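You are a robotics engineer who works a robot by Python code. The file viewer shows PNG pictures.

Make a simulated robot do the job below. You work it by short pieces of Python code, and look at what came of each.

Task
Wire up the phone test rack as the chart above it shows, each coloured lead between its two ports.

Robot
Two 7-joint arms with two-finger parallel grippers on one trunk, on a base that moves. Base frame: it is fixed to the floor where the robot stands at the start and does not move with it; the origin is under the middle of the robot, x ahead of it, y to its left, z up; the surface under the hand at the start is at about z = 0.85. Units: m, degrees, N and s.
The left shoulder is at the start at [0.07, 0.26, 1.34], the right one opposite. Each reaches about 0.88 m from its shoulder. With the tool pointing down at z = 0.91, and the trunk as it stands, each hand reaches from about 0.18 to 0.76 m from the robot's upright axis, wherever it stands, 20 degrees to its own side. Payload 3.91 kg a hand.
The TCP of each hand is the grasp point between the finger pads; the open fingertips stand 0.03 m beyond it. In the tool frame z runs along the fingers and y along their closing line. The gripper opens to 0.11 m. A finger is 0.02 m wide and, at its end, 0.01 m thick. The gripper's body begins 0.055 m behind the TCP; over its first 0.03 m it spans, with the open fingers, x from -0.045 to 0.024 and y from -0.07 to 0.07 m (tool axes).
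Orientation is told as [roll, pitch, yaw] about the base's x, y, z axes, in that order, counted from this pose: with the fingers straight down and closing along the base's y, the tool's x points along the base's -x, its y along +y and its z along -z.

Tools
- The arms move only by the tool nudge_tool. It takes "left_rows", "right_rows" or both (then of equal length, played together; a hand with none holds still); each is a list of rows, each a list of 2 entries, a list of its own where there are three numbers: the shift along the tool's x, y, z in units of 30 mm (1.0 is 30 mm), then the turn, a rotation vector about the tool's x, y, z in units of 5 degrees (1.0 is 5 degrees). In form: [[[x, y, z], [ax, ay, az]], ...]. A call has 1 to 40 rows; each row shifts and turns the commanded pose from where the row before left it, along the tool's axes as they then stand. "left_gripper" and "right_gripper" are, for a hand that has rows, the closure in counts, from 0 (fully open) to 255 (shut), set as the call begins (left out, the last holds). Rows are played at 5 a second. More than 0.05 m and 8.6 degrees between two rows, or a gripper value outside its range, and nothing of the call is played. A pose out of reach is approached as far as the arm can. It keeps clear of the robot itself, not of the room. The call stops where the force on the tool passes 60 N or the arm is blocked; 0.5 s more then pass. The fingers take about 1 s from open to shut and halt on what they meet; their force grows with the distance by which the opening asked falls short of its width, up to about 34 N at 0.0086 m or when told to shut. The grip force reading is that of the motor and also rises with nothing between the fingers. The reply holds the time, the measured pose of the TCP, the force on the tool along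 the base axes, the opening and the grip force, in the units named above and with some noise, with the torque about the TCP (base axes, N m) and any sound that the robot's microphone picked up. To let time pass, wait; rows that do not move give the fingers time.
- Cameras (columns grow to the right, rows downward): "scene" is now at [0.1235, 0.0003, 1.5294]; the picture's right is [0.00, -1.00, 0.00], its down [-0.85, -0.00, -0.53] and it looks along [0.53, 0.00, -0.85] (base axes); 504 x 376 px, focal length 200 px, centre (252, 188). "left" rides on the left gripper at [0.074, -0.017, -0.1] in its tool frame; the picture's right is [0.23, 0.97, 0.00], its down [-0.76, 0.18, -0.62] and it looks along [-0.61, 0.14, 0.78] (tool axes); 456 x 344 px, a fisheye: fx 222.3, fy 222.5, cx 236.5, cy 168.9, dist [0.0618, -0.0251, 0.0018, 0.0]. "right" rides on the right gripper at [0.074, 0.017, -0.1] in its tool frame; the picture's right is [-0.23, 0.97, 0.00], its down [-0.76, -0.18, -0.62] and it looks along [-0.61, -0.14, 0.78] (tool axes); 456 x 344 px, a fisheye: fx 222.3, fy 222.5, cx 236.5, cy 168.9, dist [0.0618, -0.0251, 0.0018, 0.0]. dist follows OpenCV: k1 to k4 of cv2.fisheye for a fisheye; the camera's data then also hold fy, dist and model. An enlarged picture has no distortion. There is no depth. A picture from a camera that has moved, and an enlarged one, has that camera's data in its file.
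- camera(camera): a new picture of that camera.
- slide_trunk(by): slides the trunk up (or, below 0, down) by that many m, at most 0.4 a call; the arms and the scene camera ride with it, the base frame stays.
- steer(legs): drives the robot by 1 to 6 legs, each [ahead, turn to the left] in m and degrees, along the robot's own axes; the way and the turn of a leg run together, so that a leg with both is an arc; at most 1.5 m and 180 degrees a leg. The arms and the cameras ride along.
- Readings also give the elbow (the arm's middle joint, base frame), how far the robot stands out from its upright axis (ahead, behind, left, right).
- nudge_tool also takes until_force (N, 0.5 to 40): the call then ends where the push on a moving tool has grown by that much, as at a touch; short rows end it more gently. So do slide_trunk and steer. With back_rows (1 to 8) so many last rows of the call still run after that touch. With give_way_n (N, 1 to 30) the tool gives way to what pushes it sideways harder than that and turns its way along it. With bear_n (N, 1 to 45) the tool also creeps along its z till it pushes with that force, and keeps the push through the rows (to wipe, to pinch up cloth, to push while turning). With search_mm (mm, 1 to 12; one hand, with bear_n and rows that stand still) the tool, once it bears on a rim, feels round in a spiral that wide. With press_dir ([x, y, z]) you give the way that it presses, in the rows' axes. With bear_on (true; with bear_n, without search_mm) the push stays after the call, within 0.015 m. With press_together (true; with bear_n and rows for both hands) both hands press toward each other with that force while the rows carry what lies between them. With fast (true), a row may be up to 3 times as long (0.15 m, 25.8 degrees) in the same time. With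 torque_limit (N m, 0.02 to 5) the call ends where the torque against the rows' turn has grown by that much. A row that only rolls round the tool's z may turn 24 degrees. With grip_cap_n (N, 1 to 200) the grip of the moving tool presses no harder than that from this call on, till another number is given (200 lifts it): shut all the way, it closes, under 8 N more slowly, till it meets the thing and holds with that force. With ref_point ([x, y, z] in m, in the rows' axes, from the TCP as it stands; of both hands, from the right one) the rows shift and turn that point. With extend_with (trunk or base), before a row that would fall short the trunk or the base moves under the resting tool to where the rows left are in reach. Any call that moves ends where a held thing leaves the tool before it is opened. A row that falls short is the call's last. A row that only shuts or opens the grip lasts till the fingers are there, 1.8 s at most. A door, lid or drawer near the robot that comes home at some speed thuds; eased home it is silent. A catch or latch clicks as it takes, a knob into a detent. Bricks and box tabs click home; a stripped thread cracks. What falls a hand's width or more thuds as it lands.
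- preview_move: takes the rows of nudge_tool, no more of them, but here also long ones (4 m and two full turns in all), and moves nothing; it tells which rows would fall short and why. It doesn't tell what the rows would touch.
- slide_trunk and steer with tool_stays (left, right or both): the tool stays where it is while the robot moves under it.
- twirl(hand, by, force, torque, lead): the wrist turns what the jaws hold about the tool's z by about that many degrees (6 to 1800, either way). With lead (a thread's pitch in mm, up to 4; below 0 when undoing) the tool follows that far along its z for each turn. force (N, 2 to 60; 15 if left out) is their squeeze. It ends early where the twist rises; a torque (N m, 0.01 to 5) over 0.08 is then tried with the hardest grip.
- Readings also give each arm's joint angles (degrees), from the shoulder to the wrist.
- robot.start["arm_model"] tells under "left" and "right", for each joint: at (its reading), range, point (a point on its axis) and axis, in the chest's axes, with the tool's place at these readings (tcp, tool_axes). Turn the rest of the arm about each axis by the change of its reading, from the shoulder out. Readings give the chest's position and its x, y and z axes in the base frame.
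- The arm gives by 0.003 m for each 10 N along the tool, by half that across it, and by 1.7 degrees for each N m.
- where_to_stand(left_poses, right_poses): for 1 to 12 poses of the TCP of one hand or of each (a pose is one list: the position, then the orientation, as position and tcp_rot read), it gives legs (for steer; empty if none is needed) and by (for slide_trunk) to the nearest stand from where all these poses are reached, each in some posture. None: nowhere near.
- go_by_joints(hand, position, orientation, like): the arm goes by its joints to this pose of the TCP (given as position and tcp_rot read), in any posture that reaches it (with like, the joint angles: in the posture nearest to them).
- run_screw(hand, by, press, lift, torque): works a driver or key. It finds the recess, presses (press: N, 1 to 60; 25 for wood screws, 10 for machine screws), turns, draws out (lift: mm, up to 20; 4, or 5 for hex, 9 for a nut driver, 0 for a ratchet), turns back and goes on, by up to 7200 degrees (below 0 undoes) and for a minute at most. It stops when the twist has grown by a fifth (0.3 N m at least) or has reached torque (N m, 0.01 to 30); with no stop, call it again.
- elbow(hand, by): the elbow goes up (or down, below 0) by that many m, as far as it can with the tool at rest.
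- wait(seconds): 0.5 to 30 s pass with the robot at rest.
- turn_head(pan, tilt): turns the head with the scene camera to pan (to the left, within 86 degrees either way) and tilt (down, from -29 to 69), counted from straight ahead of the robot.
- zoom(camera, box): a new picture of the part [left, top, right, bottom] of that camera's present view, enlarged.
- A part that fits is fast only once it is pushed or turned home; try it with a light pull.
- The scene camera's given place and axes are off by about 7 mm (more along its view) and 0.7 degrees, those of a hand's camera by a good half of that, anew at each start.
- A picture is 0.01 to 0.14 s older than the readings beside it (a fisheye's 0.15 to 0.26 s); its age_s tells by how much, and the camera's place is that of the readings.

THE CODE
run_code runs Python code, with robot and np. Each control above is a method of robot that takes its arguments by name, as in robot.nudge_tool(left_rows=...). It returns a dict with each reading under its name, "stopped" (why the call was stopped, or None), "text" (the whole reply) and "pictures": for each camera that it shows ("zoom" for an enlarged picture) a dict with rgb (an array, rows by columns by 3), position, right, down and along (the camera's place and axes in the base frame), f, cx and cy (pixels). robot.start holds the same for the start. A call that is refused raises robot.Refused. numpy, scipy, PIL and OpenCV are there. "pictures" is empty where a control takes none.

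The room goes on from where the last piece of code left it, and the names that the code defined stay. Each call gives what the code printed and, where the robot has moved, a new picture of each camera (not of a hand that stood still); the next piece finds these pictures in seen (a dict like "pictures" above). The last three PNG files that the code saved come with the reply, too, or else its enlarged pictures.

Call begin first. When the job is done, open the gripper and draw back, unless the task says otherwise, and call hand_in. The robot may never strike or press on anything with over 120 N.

Request:
begin()

```text
The code runs in /workdir/runs/start0.
time: 0.0
left_position: [0.6045, 0.2457, 1.2471]
left_tcp_rot: [0.0, 0.0, 0.0]
left_wrist_force: [-0.3, 0.4, -0.2]
left_torque: [-0.03, -0.01, 0.03]
left_gripper_width: 0.11
left_gripper_force: 0.1
left_joint angles: [119.8, 20.4, -116.4, 74.2, -83.6, 30.7, 139.0]
left_elbow: [0.3888, 0.3675, 1.5067]
right_position: [0.3685, -0.1204, 1.1628]
right_tcp_rot: [0.0, 0.1, 0.0]
right_wrist_force: [0.1, -0.1, -0.4]
right_torque: [0.02, -0.01, 0.01]
right_gripper_width: 0.1097
right_gripper_force: 0.1
right_joint angles: [109.3, 18.6, -92.6, 135.1, -79.3, 15.4, -152.4]
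right_elbow: [0.4169, -0.3538, 1.4627]
trunk travel left (down, up): [-0.85, 0.09]
robot x, y, heading: [-0.0017, -0.0002, -0.1]
stands out: [0.659, 0.284, 0.449, 0.42]
chest position: [0.0007, 0.0001, 1.3402]
chest axes: [[1.0, 0.0, -0.0002], [0.0, 1.0, 0.0], [0.0002, 0.0, 1.0]]
head pan, tilt: [0.2, 58.0]
at 0 s; pictures: scene, right, left
```

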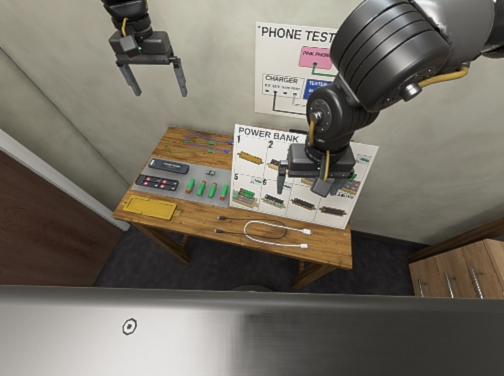

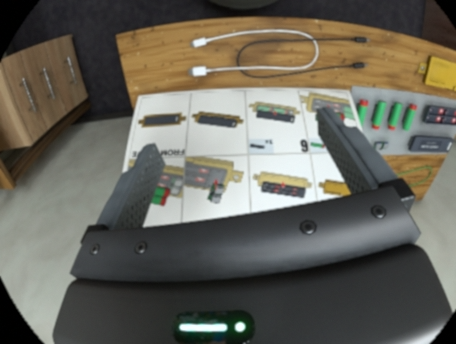

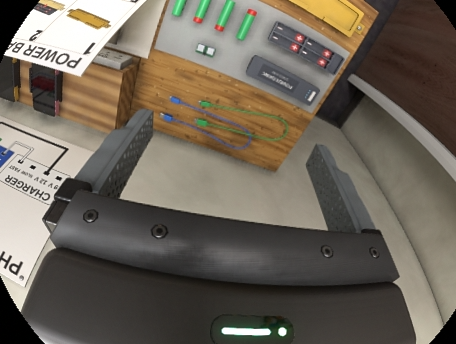

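```python
print(robot.start.keys())
print(robot.start['arm_model'])
from PIL import Image
import cv2
def save(p,name,scale=1):
    im=Image.fromarray(p['rgb'].astype(np.uint8))
    if scale!=1: im=im.resize((int(im.width*scale),int(im.height*scale)),Image.LANCZOS)
    im.save(name)
r=robot.zoom(camera='scene',box=[230,10,400,140]); save(r['pictures']['zoom'],'a.png')
print({k:v for k,v in r['pictures']['zoom'].items() if k!='rgb'}, r['pictures']['zoom']['rgb'].shape)
r=robot.zoom(camera='scene',box=[100,110,260,230]); save(r['pictures']['zoom'],'b.png')
r=robot.zoom(camera='scene',box=[200,110,400,270]); save(r['pictures']['zoom'],'c.png')
```

```text
dict_keys(['stopped', 'text', 'time', 'left_position', 'left_tcp_rot', 'left_wrist_force', 'left_torque', 'left_gripper_width', 'left_gripper_force', 'left_joint angles', 'left_elbow', 'right_position', 'right_tcp_rot', 'right_wrist_force', 'right_torque', 'right_gripper_width', 'right_gripper_force', 'right_joint angles', 'right_elbow', 'trunk travel left (down, up)', 'robot x, y, heading', 'stands out', 'chest position', 'chest axes', 'head pan, tilt', 'pictures', 'arm_model'])
{'left': {'at': [119.83, 20.44, -116.41, 74.18, -83.65, 30.71, 138.95], 'range': [[-66.0, 170.0], [-23.0, 147.0], [-147.0, 147.0], [2.0, 144.0], [-84.0, 84.0], [-115.0, 115.0], [-172.0, 172.0]], 'point': [[0.0697, 0.1877, 0.0001], [0.0697, 0.2601, 0.0001], [0.162, 0.2998, 0.053], [0.3926, 0.3662, 0.1694], [0.5741, 0.2185, 0.1634], [0.604, 0.2445, 0.0968], [0.6041, 0.2445, 0.0418]], 'axis': [[0.0, -1.0, 0.0], [-0.4977, 0.0, 0.8674], [-0.8127, -0.3493, -0.4663], [0.3109, 0.4169, -0.8541], [-0.6476, -0.5648, -0.5114], [-0.657, 0.7539, -0.0008], [-0.0012, 0.0, 1.0]], 'slides': [False, False, False, False, False, False, False], 'tcp': [0.6042, 0.2445,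 -0.0932], 'tool_axes': [[-1.0, -0.0003, -0.0012], [-0.0003, 1.0, 0.0], [0.0012, 0.0, -1.0]]}, 'right': {'at': [109.34, 18.57, -92.6, 135.08, -79.34, 15.41, -152.41], 'range': [[-66.0, 170.0], [-23.0, 147.0], [-147.0, 147.0], [2.0, 144.0], [-84.0, 84.0], [-115.0, 115.0], [-172.0, 172.0]], 'point': [[0.0697, -0.1878, 0.0001], [0.0697, -0.2602, 0.0001], [0.1713, -0.2964, 0.0357], [0.4179, -0.3514, 0.1209], [0.3491, -0.13, 0.0878], [0.3674, -0.1205, 0.013], [0.3674, -0.1205, -0.042]], 'axis': [[0.0, -1.0, 0.0], [0.3313, 0.0, -0.9435], [0.8944, -0.3185, 0.3141], [-0.3173, 0.043, 0.9473], [0.8548, 0.4456, 0.2661], [-0.4623, 0.8867, 0.0001], [0.0003, 0.0002, -1.0]], 'slides': [False, False, False, False, False, False, False], 'tcp': [0.3675, -0.1204, -0.177], 'tool_axes': [[-1.0, 0.0008, -0.0003], [0.0008, 1.0, 0.0002], [0.0003, 0.0002, -1.0]]}}
{'position': array([1.2350e-01, 3.0000e-04, 1.5294e+00]), 'right': array([ 0.0039, -1.    ,  0.    ]), 'down': array([-0.848 , -0.0034, -0.5299]), 'along': array([ 0.5299,  0.0021, -0.848 ]), 'f': 579.7, 'cx': 69.8, 'cy': 514.8, 'age_s': 0.029} (376, 504, 3)
at 0 s; pictures: a.png, b.png, c.png
```

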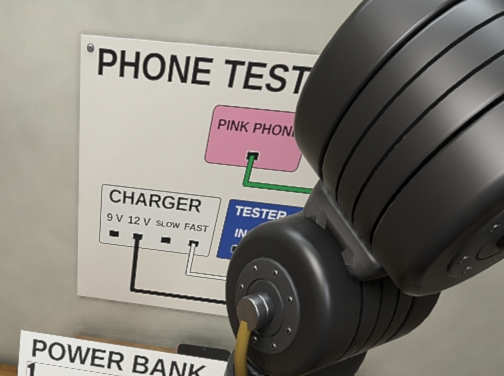

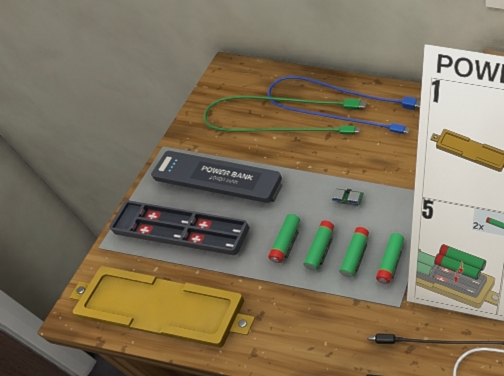

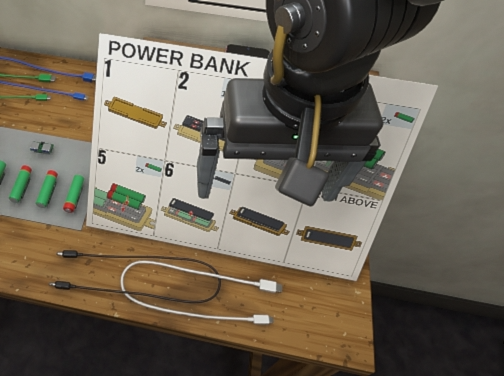

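```python
from scipy.spatial.transform import Rotation as Rot
import time, json
R0=np.diag([-1.,1,-1])
def rpy2R(rpy): return Rot.from_euler('xyz',rpy,degrees=True).as_matrix()@R0
def R2rpy(R): return Rot.from_matrix(R@R0.T).as_euler('xyz',degrees=True)
S={'last':robot.start}
def upd(r):
    if 'left_position' in r: S['last']=r
    return r
def pose(h):
    r=S['last']; return np.array(r[h+'_position'],float), rpy2R(r[h+'_tcp_rot'])
def brief(r,hs=('left','right')):
    s='t=%.1f stopped=%s'%(r['time'],r['stopped'])
    for h in hs:
        s+='\n %s p=%s rot=%s F=%s T=%s w=%s gf=%s j=%s'%(h,r[h+'_position'],r[h+'_tcp_rot'],r[h+'_wrist_force'],r[h+'_torque'],r[h+'_gripper_width'],r[h+'_gripper_force'],r[h+'_joint angles'])
    print(s)
def rows_between(p0,Ra,p1,Rb,step=0.03,astep=6,n=None):
    p0=np.array(p0,float);p1=np.array(p1,float)
    rv=Rot.from_matrix(Ra.T@Rb).as_rotvec()
    if n is None:
        n=max(1,int(np.ceil(np.linalg.norm(p1-p0)/step)),int(np.ceil(np.degrees(np.linalg.norm(rv))/astep)))
    rows=[];R=Ra.copy()
    dR=Rot.from_rotvec(rv/n).as_matrix()
    for i in range(n):
        d=R.T@((p1-p0)/n)
        rows.append([(d/0.03).tolist(),(np.degrees(rv/n)/5).tolist()])
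        R=R@dR
    return rows
def zoom(cam,box,name,scale=1):
    p=robot.zoom(camera=cam,box=box)['pictures']['zoom']; save(p,name,scale); return p
p=zoom('left',[0,0,200,150],'a.png')
p=zoom('left',[0,100,140,300],'b.png')
p=zoom('left',[130,70,310,190],'c.png')
print(robot.start['pictures']['left'].keys())
```

```text
dict_keys(['position', 'right', 'down', 'along', 'f', 'cx', 'cy', 'fy', 'dist', 'model', 'age_s', 'rgb'])
at 0 s; pictures: a.png, b.png, c.png
```

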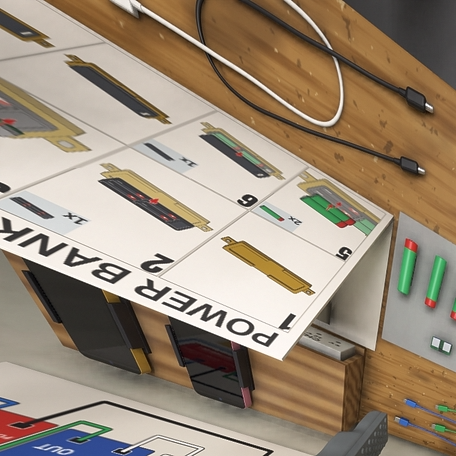

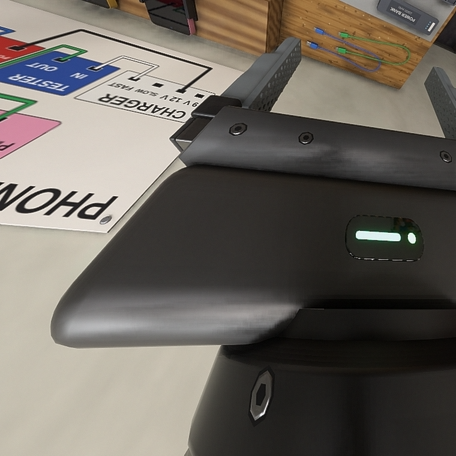

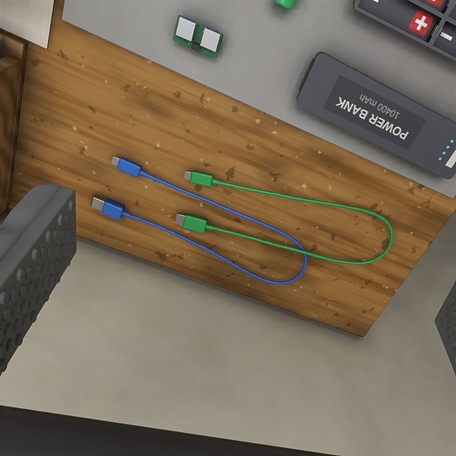

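```python
def move(h,p=None,R=None,step=0.03,astep=6,grip=None,n=None,quiet=False,**kw):
    p0,Ra=pose(h)
    if p is None: p=p0
    if R is None: R=Ra
    rows=rows_between(p0,Ra,p,R,step,astep,n)
    r=None
    while rows:
        a={h+'_rows':rows[:40]}; rows=rows[40:]
        if grip is not None: a[h+'_gripper']=grip
        r=upd(robot.nudge_tool(**a,**kw))
        if r['stopped']: break
    if not quiet: brief(r,(h,))
    return r
r=move('right',[0.36,-0.42,1.2])
r=upd(robot.turn_head(pan=-5,tilt=35))
print(r['text'])
p=robot.camera(camera='scene')['pictures']['scene']; save(p,'a.png',2)
```

```text
t=1.9 stopped=None
 right p=[0.3621, -0.2776, 1.1831] rot=[0.1, 0.1, 0.0] F=[0.6, 0.3, -1.0] T=[0.03, -0.05, -0.02] w=0.1097 gf=0.1 j=[116.0, 46.7, -95.8, 143.5, -83.4, 21.1, -172.9]
time: 3.2
left_position: [0.6046, 0.2456, 1.2469]
left_tcp_rot: [0.0, 0.0, 0.0]
left_wrist_force: [-0.5, 0.1, 0.6]
left_torque: [0.05, -0.02, -0.04]
left_gripper_width: 0.11
left_gripper_force: 0.0
left_joint angles: [119.9, 20.3, -116.5, 74.0, -83.8, 30.9, 138.8]
left_elbow: [0.3924, 0.3654, 1.5076]
right_position: [0.362, -0.2774, 1.1831]
right_tcp_rot: [0.0, 0.1, 0.0]
right_wrist_force: [-1.1, 0.1, -0.4]
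right_torque: [0.01, 0.01, 0.0]
right_gripper_width: 0.1097
right_gripper_force: 0.0
right_joint angles: [116.0, 46.7, -95.9, 143.4, -83.4, 21.1, -172.9]
right_elbow: [0.3249, -0.5159, 1.4604]
trunk travel left (down, up): [-0.85, 0.09]
robot x, y, heading: [-0.0017, -0.0002, -0.1]
stands out: [0.659, 0.284, 0.448, 0.583]
chest position: [0.0006, -0.001, 1.3385]
chest axes: [[1.0, 0.0, -0.0001], [0.0, 1.0, 0.0], [0.0001, 0.0, 1.0]]
head pan, tilt: [-5.0, 35.1]
at 3 s; pictures: scene, right, a.png
```

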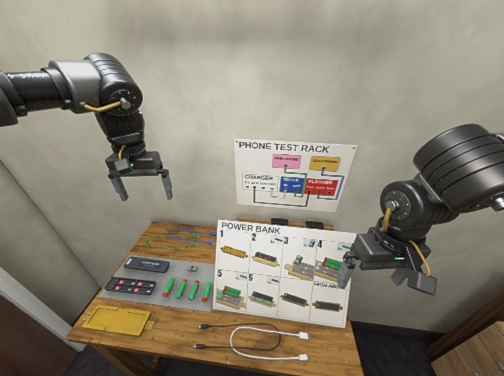

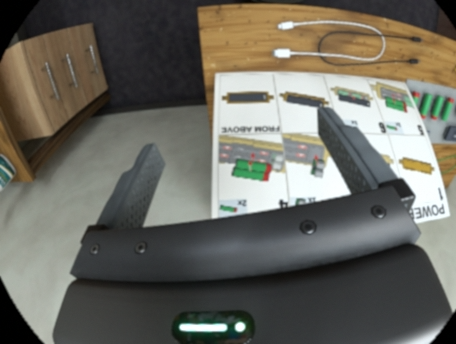

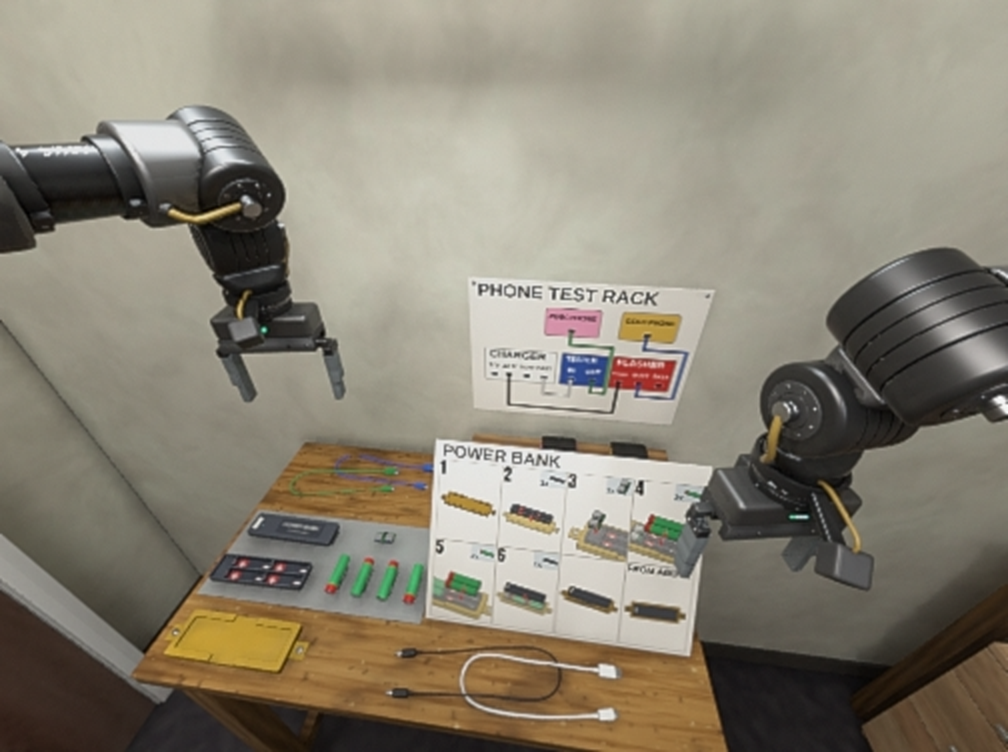

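```python
p=zoom('scene',[232,133,362,220],'a.png',2)
p=zoom('scene',[238,165,312,212],'b.png',2)
p=zoom('scene',[280,150,350,212],'c.png',2)
```

```text
at 3 s; pictures: a.png, b.png, c.png
```

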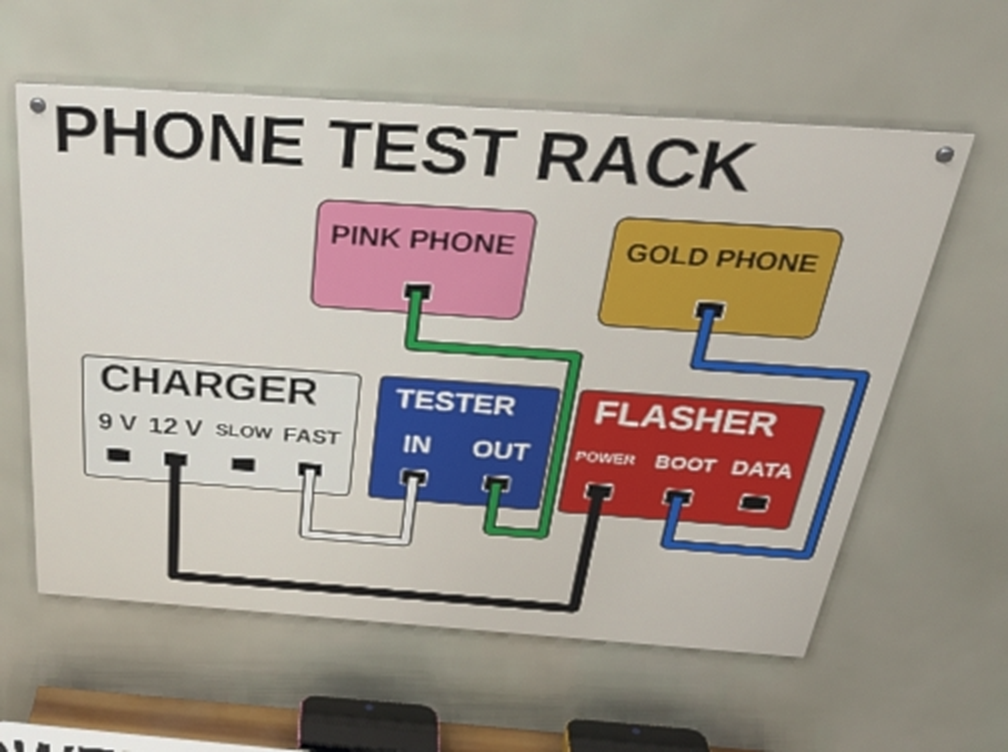

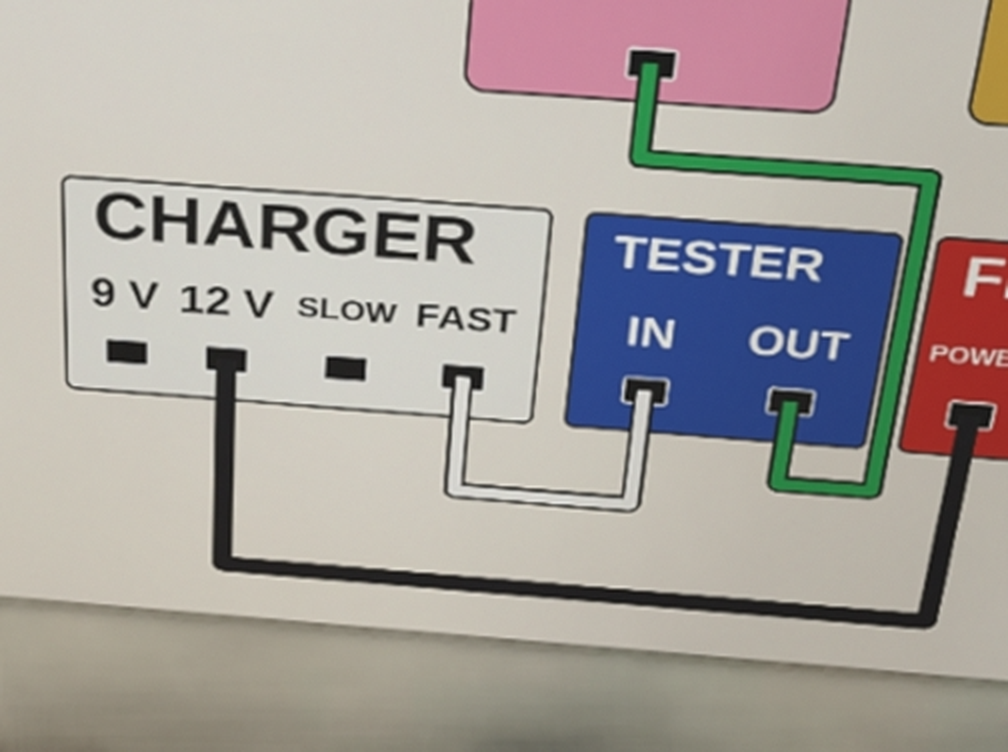

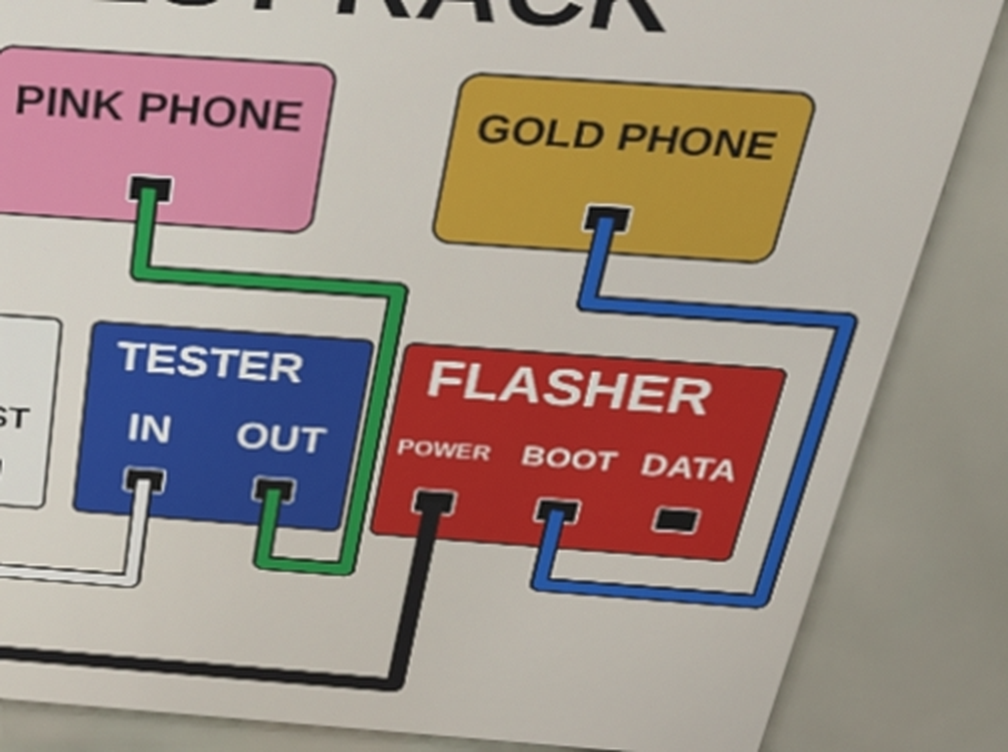

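```python
def ray(p,u,v):
    x=(u-p['cx'])/p['f']; y=(v-p['cy'])/p.get('fy',p['f'])
    if p.get('model') and 'fish' in str(p['model']):
        K=np.array([[p['f'],0,p['cx']],[0,p['fy'],p['cy']],[0,0,1.]])
        td=np.hypot(x,y); k=p['dist']; th=td
        for _ in range(20):
            fth=th*(1+k[0]*th**2+k[1]*th**4+k[2]*th**6+k[3]*th**8)-td
            d=1+3*k[0]*th**2+5*k[1]*th**4+7*k[2]*th**6+9*k[3]*th**8
            th-=fth/d
        s=np.sin(th)/max(td,1e-9)
        c=np.array([x*s,y*s,np.cos(th)])
    else: c=np.array([x,y,1.])
    d=c[0]*np.array(p['right'])+c[1]*np.array(p['down'])+c[2]*np.array(p['along'])
    return np.array(p['position'],float), d/np.linalg.norm(d)
def proj(p,X):
    d=np.array(X,float)-np.array(p['position'])
    c=np.array([d@np.array(p['right']),d@np.array(p['down']),d@np.array(p['along'])])
    if p.get('model') and 'fish' in str(p['model']):
        rr=np.hypot(c[0],c[1]); th=np.arctan2(rr,c[2]);k=p['dist']
        td=th*(1+k[0]*th**2+k[1]*th**4+k[2]*th**6+k[3]*th**8)
        return np.array([p['cx']+p['f']*td*c[0]/rr,p['cy']+p['fy']*td*c[1]/rr])
    return np.array([p['cx']+p['f']*c[0]/c[2],p['cy']+p.get('fy',p['f'])*c[1]/c[2]])
def onz(p,u,v,z):
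    o,d=ray(p,u,v); return o+d*(z-o[2])/d[2]
def onplane(p,u,v,X0,n):
    o,d=ray(p,u,v); n=np.array(n,float); return o+d*((np.array(X0)-o)@n)/(d@n)
def tri(*obs):
    A=np.zeros((3,3));b=np.zeros(3);L=[]
    for p,u,v in obs:
        o,d=ray(p,u,v);M=np.eye(3)-np.outer(d,d);A+=M;b+=M@o;L.append((o,M))
    X=np.linalg.solve(A,b)
    return X,[round(float(np.linalg.norm(M@(X-o)))*1000,1) for o,M in L]
np.set_printoptions(precision=4,suppress=True,linewidth=160)
sc=seen['scene']; L0=robot.start['pictures']['left']; R1=seen['right']; R0p=robot.start['pictures']['right']; sc0=robot.start['pictures']['scene']
print(L0['model'])
for n,(u,v) in dict(backleft=(152.5,221.5),frontleft=(67.5,340),boardBL=(213,308),boardBR=(345,327),white1=(304,335),white2=(303,357),blk1=(203,326),blk2=(199,346)).items():
    print(n,onz(sc,u,v,0.85))
print('board TL',tri((sc,218,220),(L0,81,77),(R1,452,218)))
print('board BL',tri((sc,213,308),(R1,409,83)))
print('board BR',tri((sc,345,327),(R1,215,72),(R0p,137,95)))
print('table back left',tri((sc,152.5,221.5),(L0,276,170)))
print('chart TL', tri((sc,235,139),(L0,26,288)))
save(L0,'a.png',2)
```

```text
fisheye
backleft [0.9067 0.4239 0.85  ]
frontleft [0.4184 0.5182 0.85  ]
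boardBL [0.4711 0.0939 0.85  ]
boardBR [ 0.3796 -0.319   0.85  ]
white1 [ 0.3699 -0.1857  0.85  ]
white2 [ 0.3187 -0.1672  0.85  ]
blk1 [0.4206 0.1212 0.85  ]
blk2 [0.3697 0.127  0.85  ]
board TL (array([0.6136, 0.0614, 1.1186]), [4.6, 2.8, 3.1])
board BL (array([0.4627, 0.0913, 0.8684]), [0.0, 0.0])
board BR (array([ 0.3804, -0.3222,  0.8567]), [6.0, 1.6, 4.8])
table back left (array([0.8831, 0.4164, 0.8694]), [5.2, 5.2])
chart TL (array([ 0.8445, -0.006 ,  1.2934]), [4.2, 4.2])
at 3 s; pictures: a.png
```

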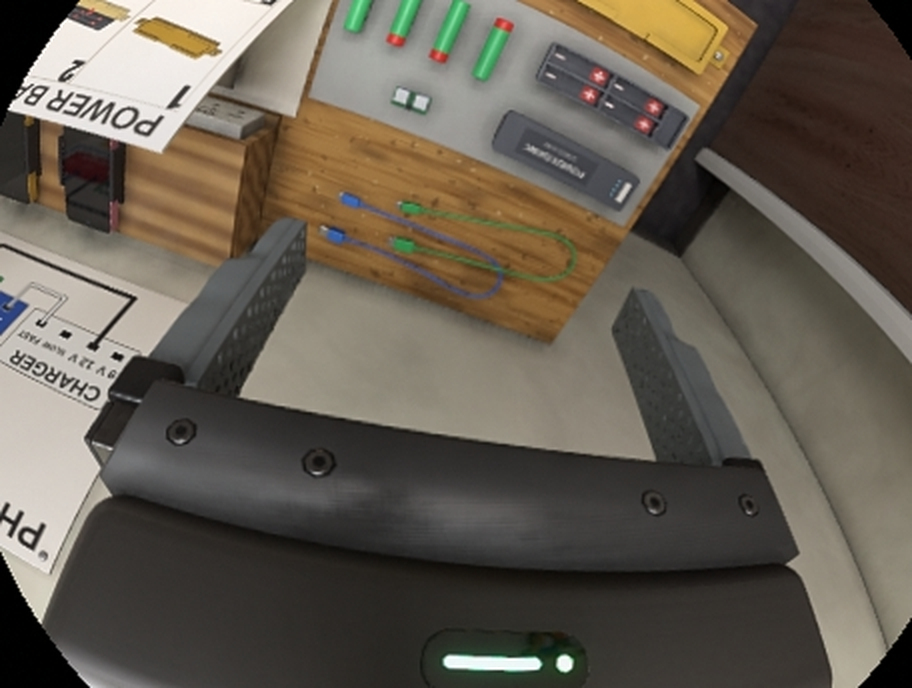

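```python
r=move('left',[0.68,0.24,1.2],rpy2R([0,0,-101]))
def flip(p,name,scale=2):
    im=Image.fromarray(p['rgb'][::-1,::-1].astype(np.uint8)); im=im.resize((int(im.width*scale),int(im.height*scale)),Image.LANCZOS); im.save(name)
L1=robot.camera(camera='left')['pictures']['left']; flip(L1,'a.png')
```

```text
t=7.0 stopped=None
 left p=[0.6798, 0.2403, 1.1991] rot=[0.0, 0.0, -101.1] F=[-0.3, 0.5, 0.7] T=[0.0, -0.01, 0.02] w=0.11 gf=0.0 j=[114.7, 5.9, -140.9, 50.6, -66.8, 48.7, 32.6]
at 7 s; pictures: scene, left, a.png
```

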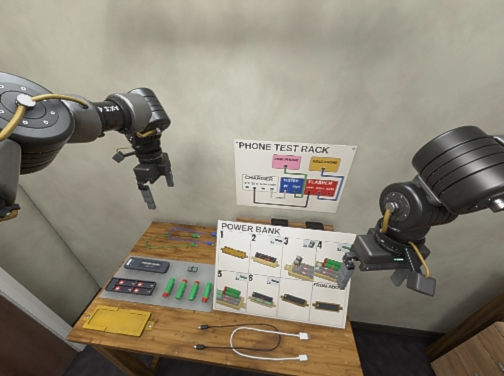

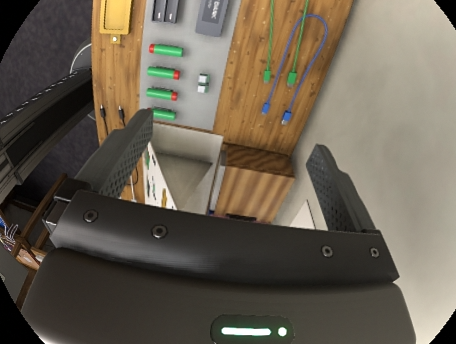

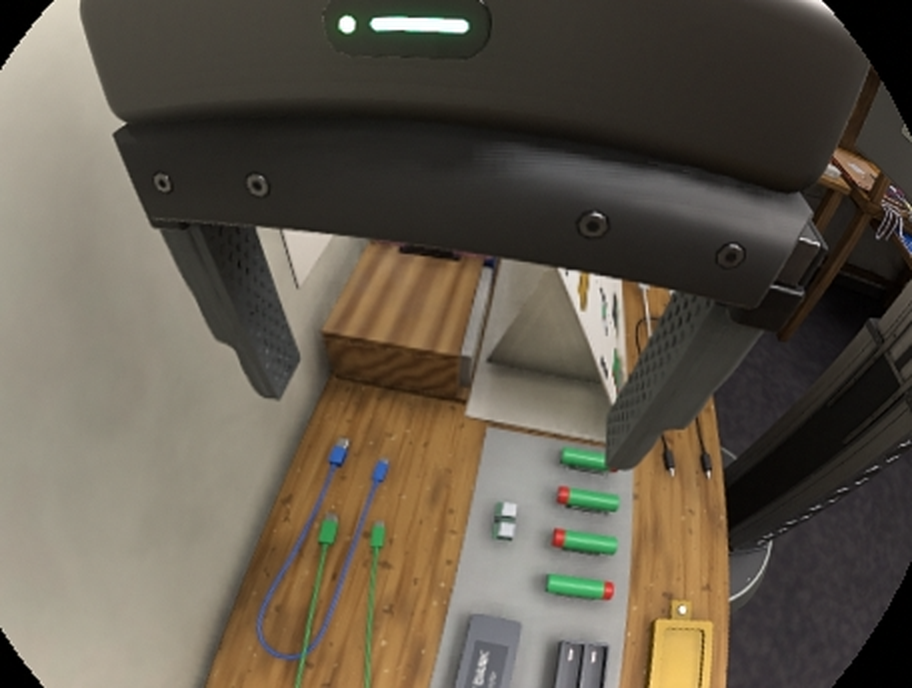

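```python
def Rzd(a): return Rot.from_euler('z',a,degrees=True).as_matrix()
def ori(yaw,tilt=0,roll=0):
    # yaw: heading of the camera's view; tilt: fingers lean toward that heading
    return Rzd(yaw)@Rot.from_euler('y',-tilt,degrees=True).as_matrix()@R0@Rzd(roll)
print(ori(-101,35))
r=move('left',[0.70,0.20,1.16],ori(-101,35))
L2=robot.camera(camera='left')['pictures']['left']; flip(L2,'a.png')
def zf(cam,box,name,scale=2):
    p=robot.zoom(camera=cam,box=box)['pictures']['zoom']; flip(p,name,scale); return p
```

```text
[[ 0.1563  0.9816 -0.1094]
 [ 0.8041 -0.1908 -0.563 ]
 [-0.5736  0.     -0.8192]]
t=8.5 stopped=None
 left p=[0.6997, 0.1989, 1.159] rot=[0.0, -34.9, -100.9] F=[0.8, 0.7, -1.3] T=[-0.02, -0.01, -0.03] w=0.11 gf=0.0 j=[101.4, 11.0, -132.8, 33.4, -51.7, 72.5, 33.2]
at 8 s; pictures: scene, left, a.png
```

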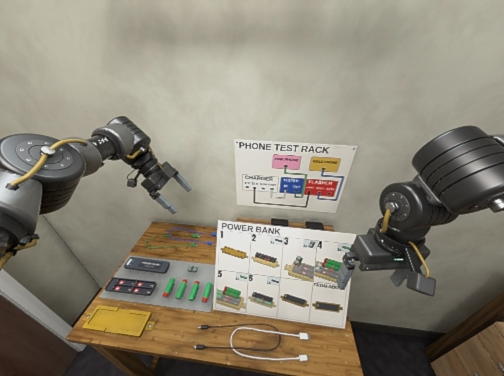

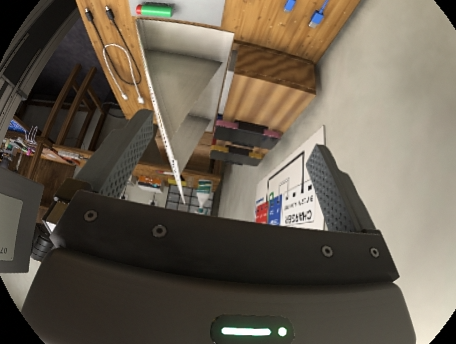

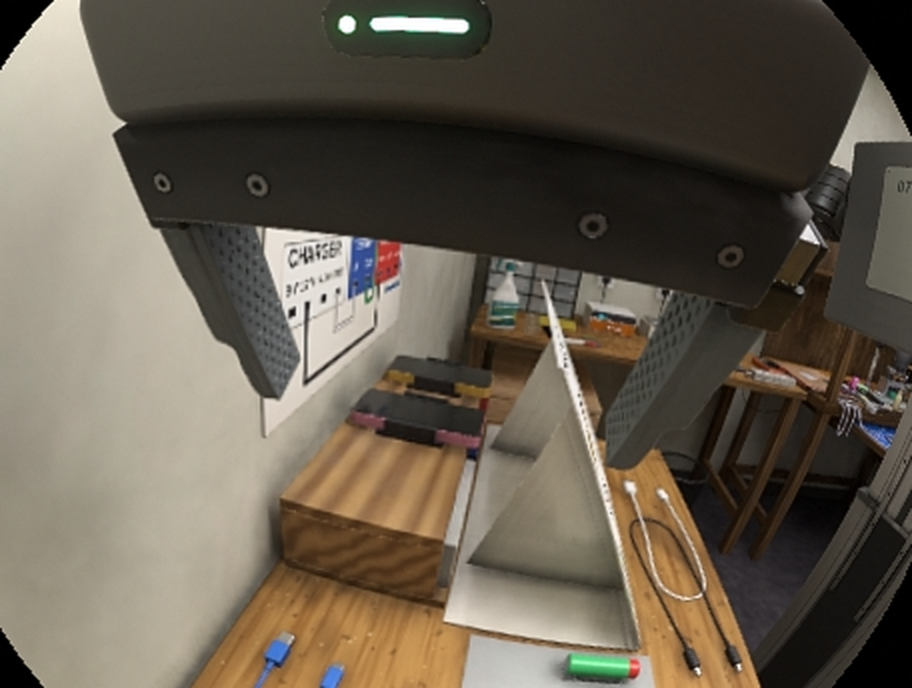

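```python
Z1=zf('left',[120,0,300,180],'a.png')
Z2=zf('left',[185,90,285,190],'b.png')
```

```text
at 8 s; pictures: a.png, b.png
```

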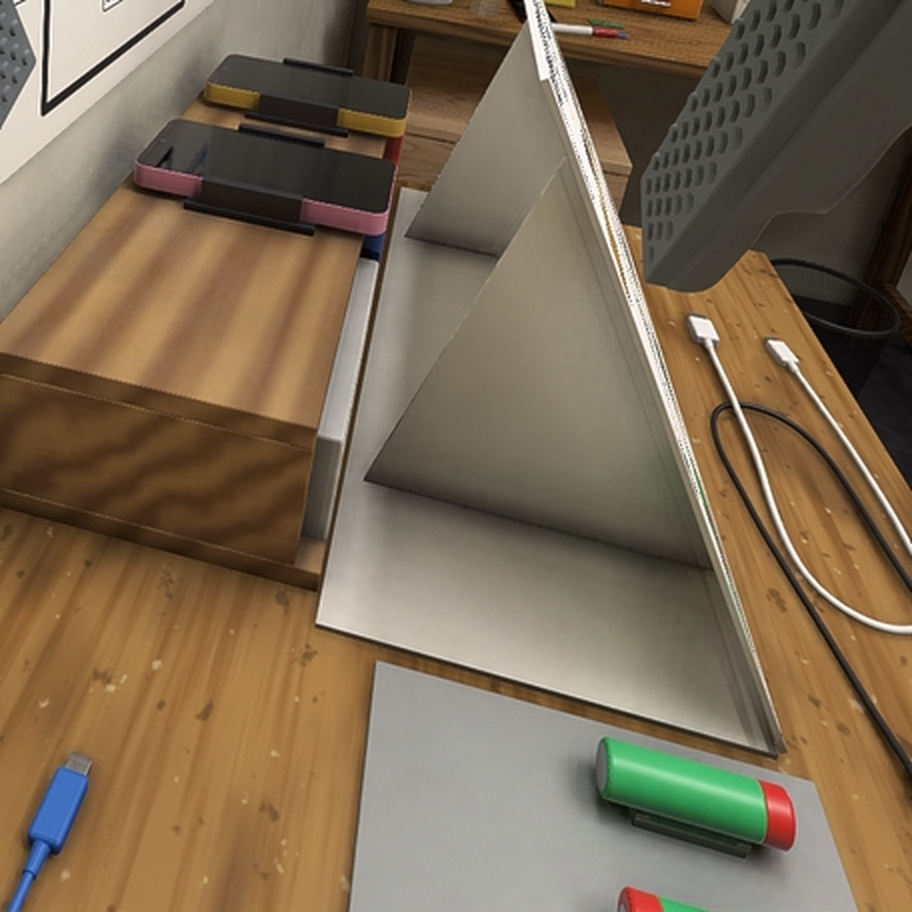

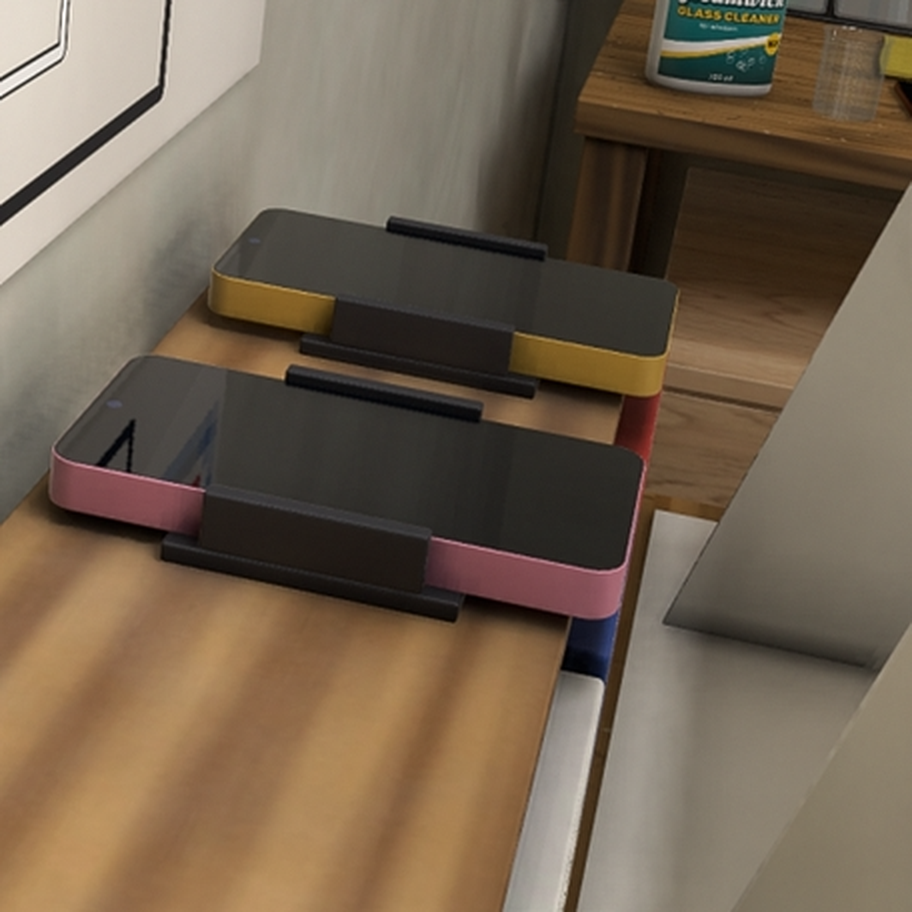

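```python
def F(p,U,V,s=2):
    H,W=p['rgb'].shape[:2]; return (p,W-U/s,H-V/s)
def N(p,U,V,s=2): return (p,U/s,V/s)
print({k:v for k,v in Z1.items() if k!='rgb'})
print('foot back left',tri(F(L1,467,415),F(L2,445,622),N(L0,297,116)))
print('foot front left',tri(F(L2,640,648),(sc,213,308),(R1,409,83)))
print('rack top front left',tri(F(L1,464,357),F(L2,443,541),N(L0,243,140)))
print('rack top back left',tri(F(L1,324,334),F(L2,280,499),N(L0,231,262)))
print('rack bottom front left',tri(F(L1,466,402),F(L2,445,604)))
print('rib1 back',tri(F(L1,487,361),F(L2,467,562)))
print('blue A tip',tri(F(L1,344,440),F(L2,290,634),N(L0,320,231)))
print('board TR',tri(F(L2,543,281),(R1,218,222)), tri(F(L2,543,281),(sc0,379.5,146)))
```

```text
{'position': array([0.7047, 0.3184, 1.1991]), 'right': array([ 0.9915, -0.0019, -0.1303]), 'down': array([ 0.1238, -0.297 ,  0.9468]), 'along': array([-0.0405, -0.9549, -0.2942]), 'f': 424.4, 'cx': 302.1, 'cy': 432.8, 'age_s': 0.18}
foot back left (array([0.653 , 0.057 , 0.8656]), [2.4, 5.0, 3.9])
foot front left (array([0.4669, 0.0892, 0.8658]), [8.6, 3.8, 5.0])
rack top front left (array([0.6629, 0.0303, 0.9402]), [4.4, 6.1, 2.2])
rack top back left (array([0.8094, 0.0094, 0.9429]), [2.8, 7.0, 7.5])
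rack bottom front left (array([0.6592, 0.0685, 0.9092]), [2.3, 2.3])
rib1 back (array([0.6359, 0.0078, 0.9011]), [3.1, 3.1])
blue A tip (array([0.7838, 0.0978, 0.8743]), [4.5, 4.0, 2.6])
board TR (array([ 0.5248, -0.3416,  1.1119]), [16.0, 16.0]) (array([ 0.5269, -0.3579,  1.1186]), [5.7, 5.7])
at 8 s; pictures: none, as the robot has not moved
```

```python
r=upd(robot.turn_head(pan=-75,tilt=40))
SR=robot.camera(camera='scene')['pictures']['scene']; save(SR,'a.png',2)
r=upd(robot.turn_head(pan=80,tilt=40))
SL=robot.camera(camera='scene')['pictures']['scene']; save(SL,'b.png',2)
r=upd(robot.turn_head(pan=-10,tilt=50))
SC=robot.camera(camera='scene')['pictures']['scene']; save(SC,'c.png',2)
```

```text
at 15 s; pictures: scene, a.png, b.png, c.png
```

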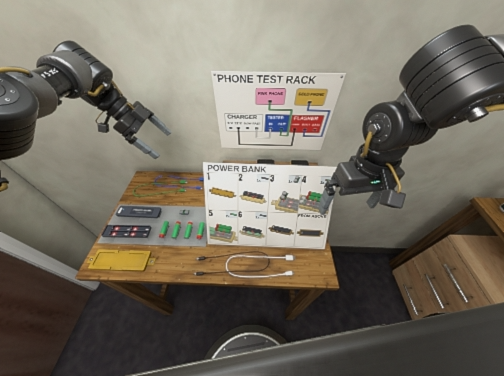

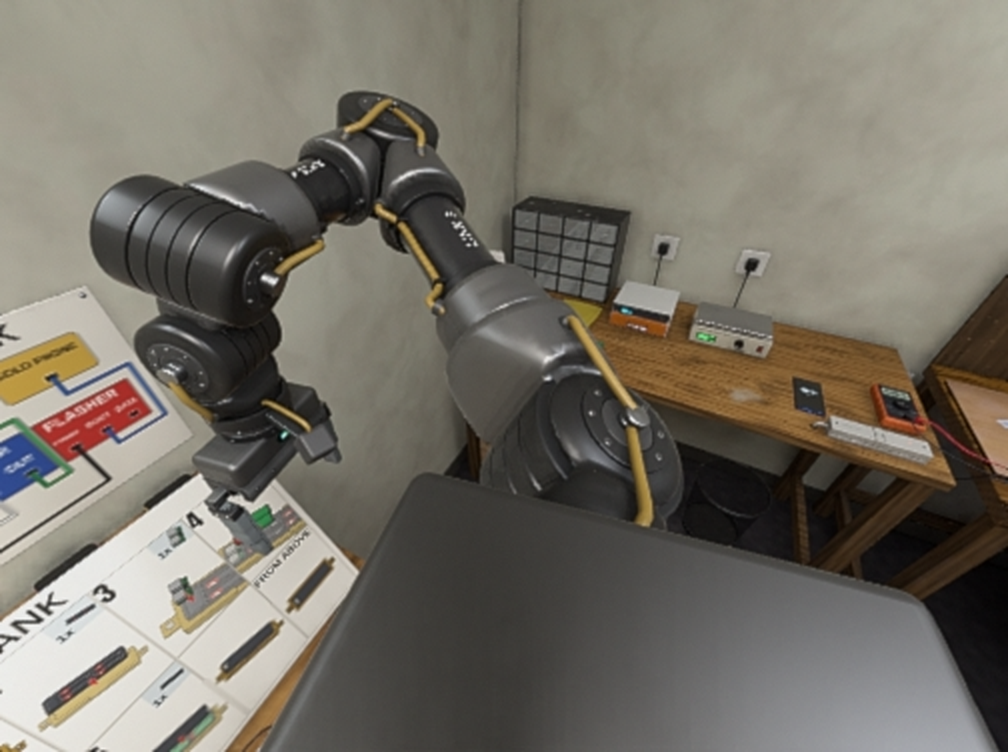

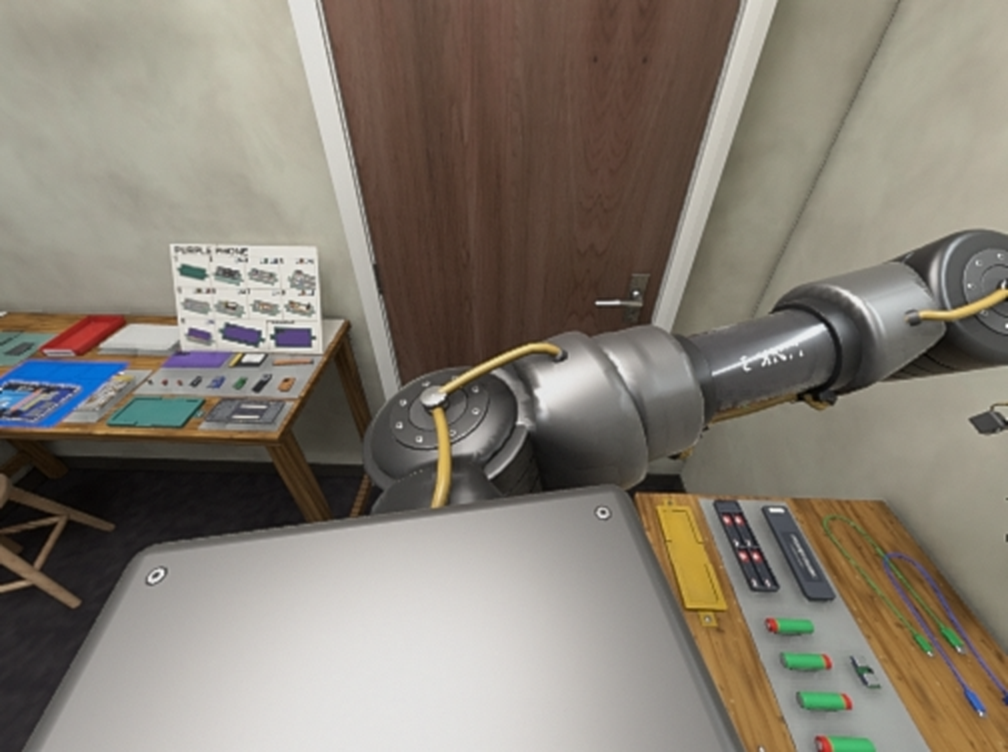

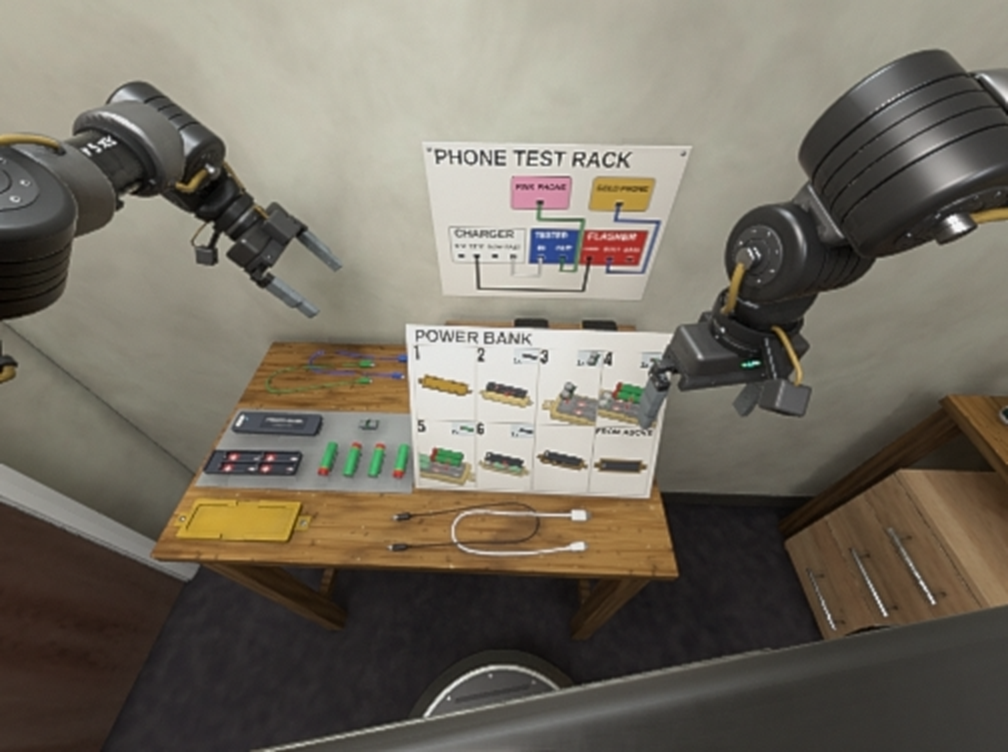

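```python
from scipy.optimize import least_squares
AM=robot.start['arm_model']
def chest(r=None):
    r=r or S['last']; return np.array(r['chest position']), np.array(r['chest axes']).T
def fk(h,q,ch=None):
    m=AM[h]; R=np.eye(3); t=np.zeros(3); pts=[]
    for i in range(7):
        p=np.array(m['point'][i]); a=np.array(m['axis'][i]); a=a/np.linalg.norm(a)
        pts.append(R@p+t)
        Ri=Rot.from_rotvec(a*np.radians(q[i]-m['at'][i])).as_matrix()
        t=R@(p-Ri@p)+t; R=R@Ri
    c,C=ch or chest()
    P=R@np.array(m['tcp'])+t; T=R@np.array(m['tool_axes']).T
    return C@P+c, C@T, [C@x+c for x in pts]
for h in ('left','right'):
    P,T,pts=fk(h,S['last'][h+'_joint angles']); print(P,R2rpy(T),pose(h)[0],S['last'][h+'_tcp_rot']); print(np.array(pts))
def ik(h,P,T,q0,ch=None,w=0.002,margin=3):
    rg=np.array(AM[h]['range']); lo=rg[:,0]+margin; hi=rg[:,1]-margin
    q0=np.clip(np.array(q0,float),lo+.01,hi-.01)
    def f(q):
        p,R,_=fk(h,q,ch)
        return np.r_[(p-P)*1000,np.degrees(Rot.from_matrix(T.T@R).as_rotvec())*3,w*(q-q0)]
    s=least_squares(f,q0,bounds=(lo,hi),max_nfev=60)
    return s.x,np.linalg.norm(s.fun[:6])
def iks(h,P,T,ch=None,n=12,seed=0):
    rg=np.array(AM[h]['range']); rs=np.random.RandomState(seed); out=[]
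    for i in range(n):
        q,e=ik(h,P,T,rs.uniform(rg[:,0],rg[:,1]),ch)
        if e<1: out.append(q)
    return out
HD=-11.4
def setframe(hd):
    global HD,EA,EB,EZ,TM
    HD=hd; TM=Rzd(HD); EA,EB,EZ=TM.T
setframe(HD)
def W(a,b,z): return TM@np.array([a,b,z],float)
def Tf(X): return TM.T@np.array(X,float)
def oriT(yaw,tilt=0,roll=0): return ori(HD+yaw,tilt,roll)
for n,(u,v) in dict(TL=(405.5,324),BL=(415,488),BR=(649,499)).items():
    print(n,Tf(onz(SC,u/2,v/2,1.12 if n=='TL' else 0.865)))
for n,(u,v) in dict(FL=(151,557),FR=(678,573),BL=(273,342)).items():
    print(n,Tf(onz(SC,u/2,v/2,0.865)))
print(robot.preview_move(left_rows=rows_between(*pose('left'),W(0.63,0.0,1.19),oriT(0,-30,90),n=4))['text'])
```

```text
[0.699  0.1983 1.1602] [   0.1614  -34.8083 -100.9433] [0.6992 0.1988 1.1591] [0.1, -34.8, -101.0]
[[0.0693 0.1862 1.3412]
 [0.0693 0.2586 1.3412]
 [0.1785 0.2805 1.3632]
 [0.4418 0.309  1.3949]
 [0.6723 0.2758 1.3708]
 [0.719  0.3048 1.3162]
 [0.7132 0.274  1.2711]]
[ 0.3618 -0.2788  1.1832] [ 0.0555  0.0084 -0.0944] [ 0.3622 -0.2774  1.183 ] [0.0, 0.1, 0.0]
[[ 0.0693 -0.1893  1.3412]
 [ 0.0693 -0.2617  1.3412]
 [ 0.1396 -0.3444  1.3747]
 [ 0.3249 -0.516   1.46  ]
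 [ 0.3348 -0.2824  1.4459]
 [ 0.3618 -0.279   1.3732]
 [ 0.3618 -0.279   1.3182]]
TL [0.5872 0.1751 1.12  ]
BL [0.4354 0.1783 0.865 ]
BR [ 0.4252 -0.2352  0.865 ]
FL [0.3088 0.5806 0.865 ]
FR [ 0.3057 -0.2555  0.865 ]
BL [0.7926 0.577  0.865 ]
left hand would fall short: row 2, 3, 4 (row 2: joint 3 at its end (1 is at the shoulder); short by 0.04 m and 6.0 degrees; no clear posture reaches the last pose from here; it does with the base 0.3 m ahead and 0.0 to the left; with extend_with the robot looks for a place from which the rows are in reach)
at 15 s; pictures: scene
```

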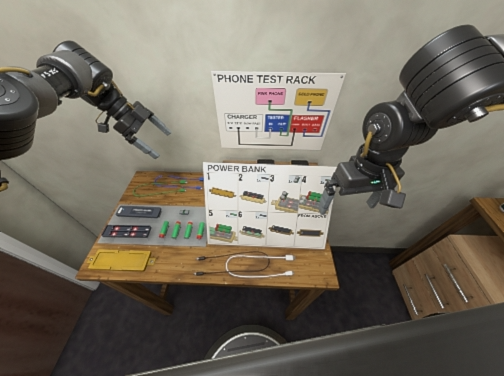

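```python
r=move('left',W(0.635,0.14,1.17),oriT(-90),grip=255)
r=move('left',W(0.635,0.14,1.135),oriT(-90))
L3=robot.camera(camera='left')['pictures']['left']; flip(L3,'a.png')
```

```text
t=17.0 stopped=None
 left p=[0.6515, 0.0095, 1.1727] rot=[-0.1, 0.0, -101.1] F=[0.1, 0.3, 0.1] T=[0.04, 0.0, 0.02] w=0.0003 gf=23.9 j=[108.7, -19.4, -139.5, 36.0, -67.6, 54.9, 47.6]
t=17.9 stopped=None
 left p=[0.6487, 0.014, 1.1339] rot=[-0.1, -0.3, -101.8] F=[-0.3, -0.2, -0.4] T=[0.01, -0.02, 0.02] w=0.0003 gf=25.1 j=[105.3, -17.0, -134.4, 38.7, -67.4, 46.8, 47.9]
at 18 s; pictures: scene, left, a.png
```

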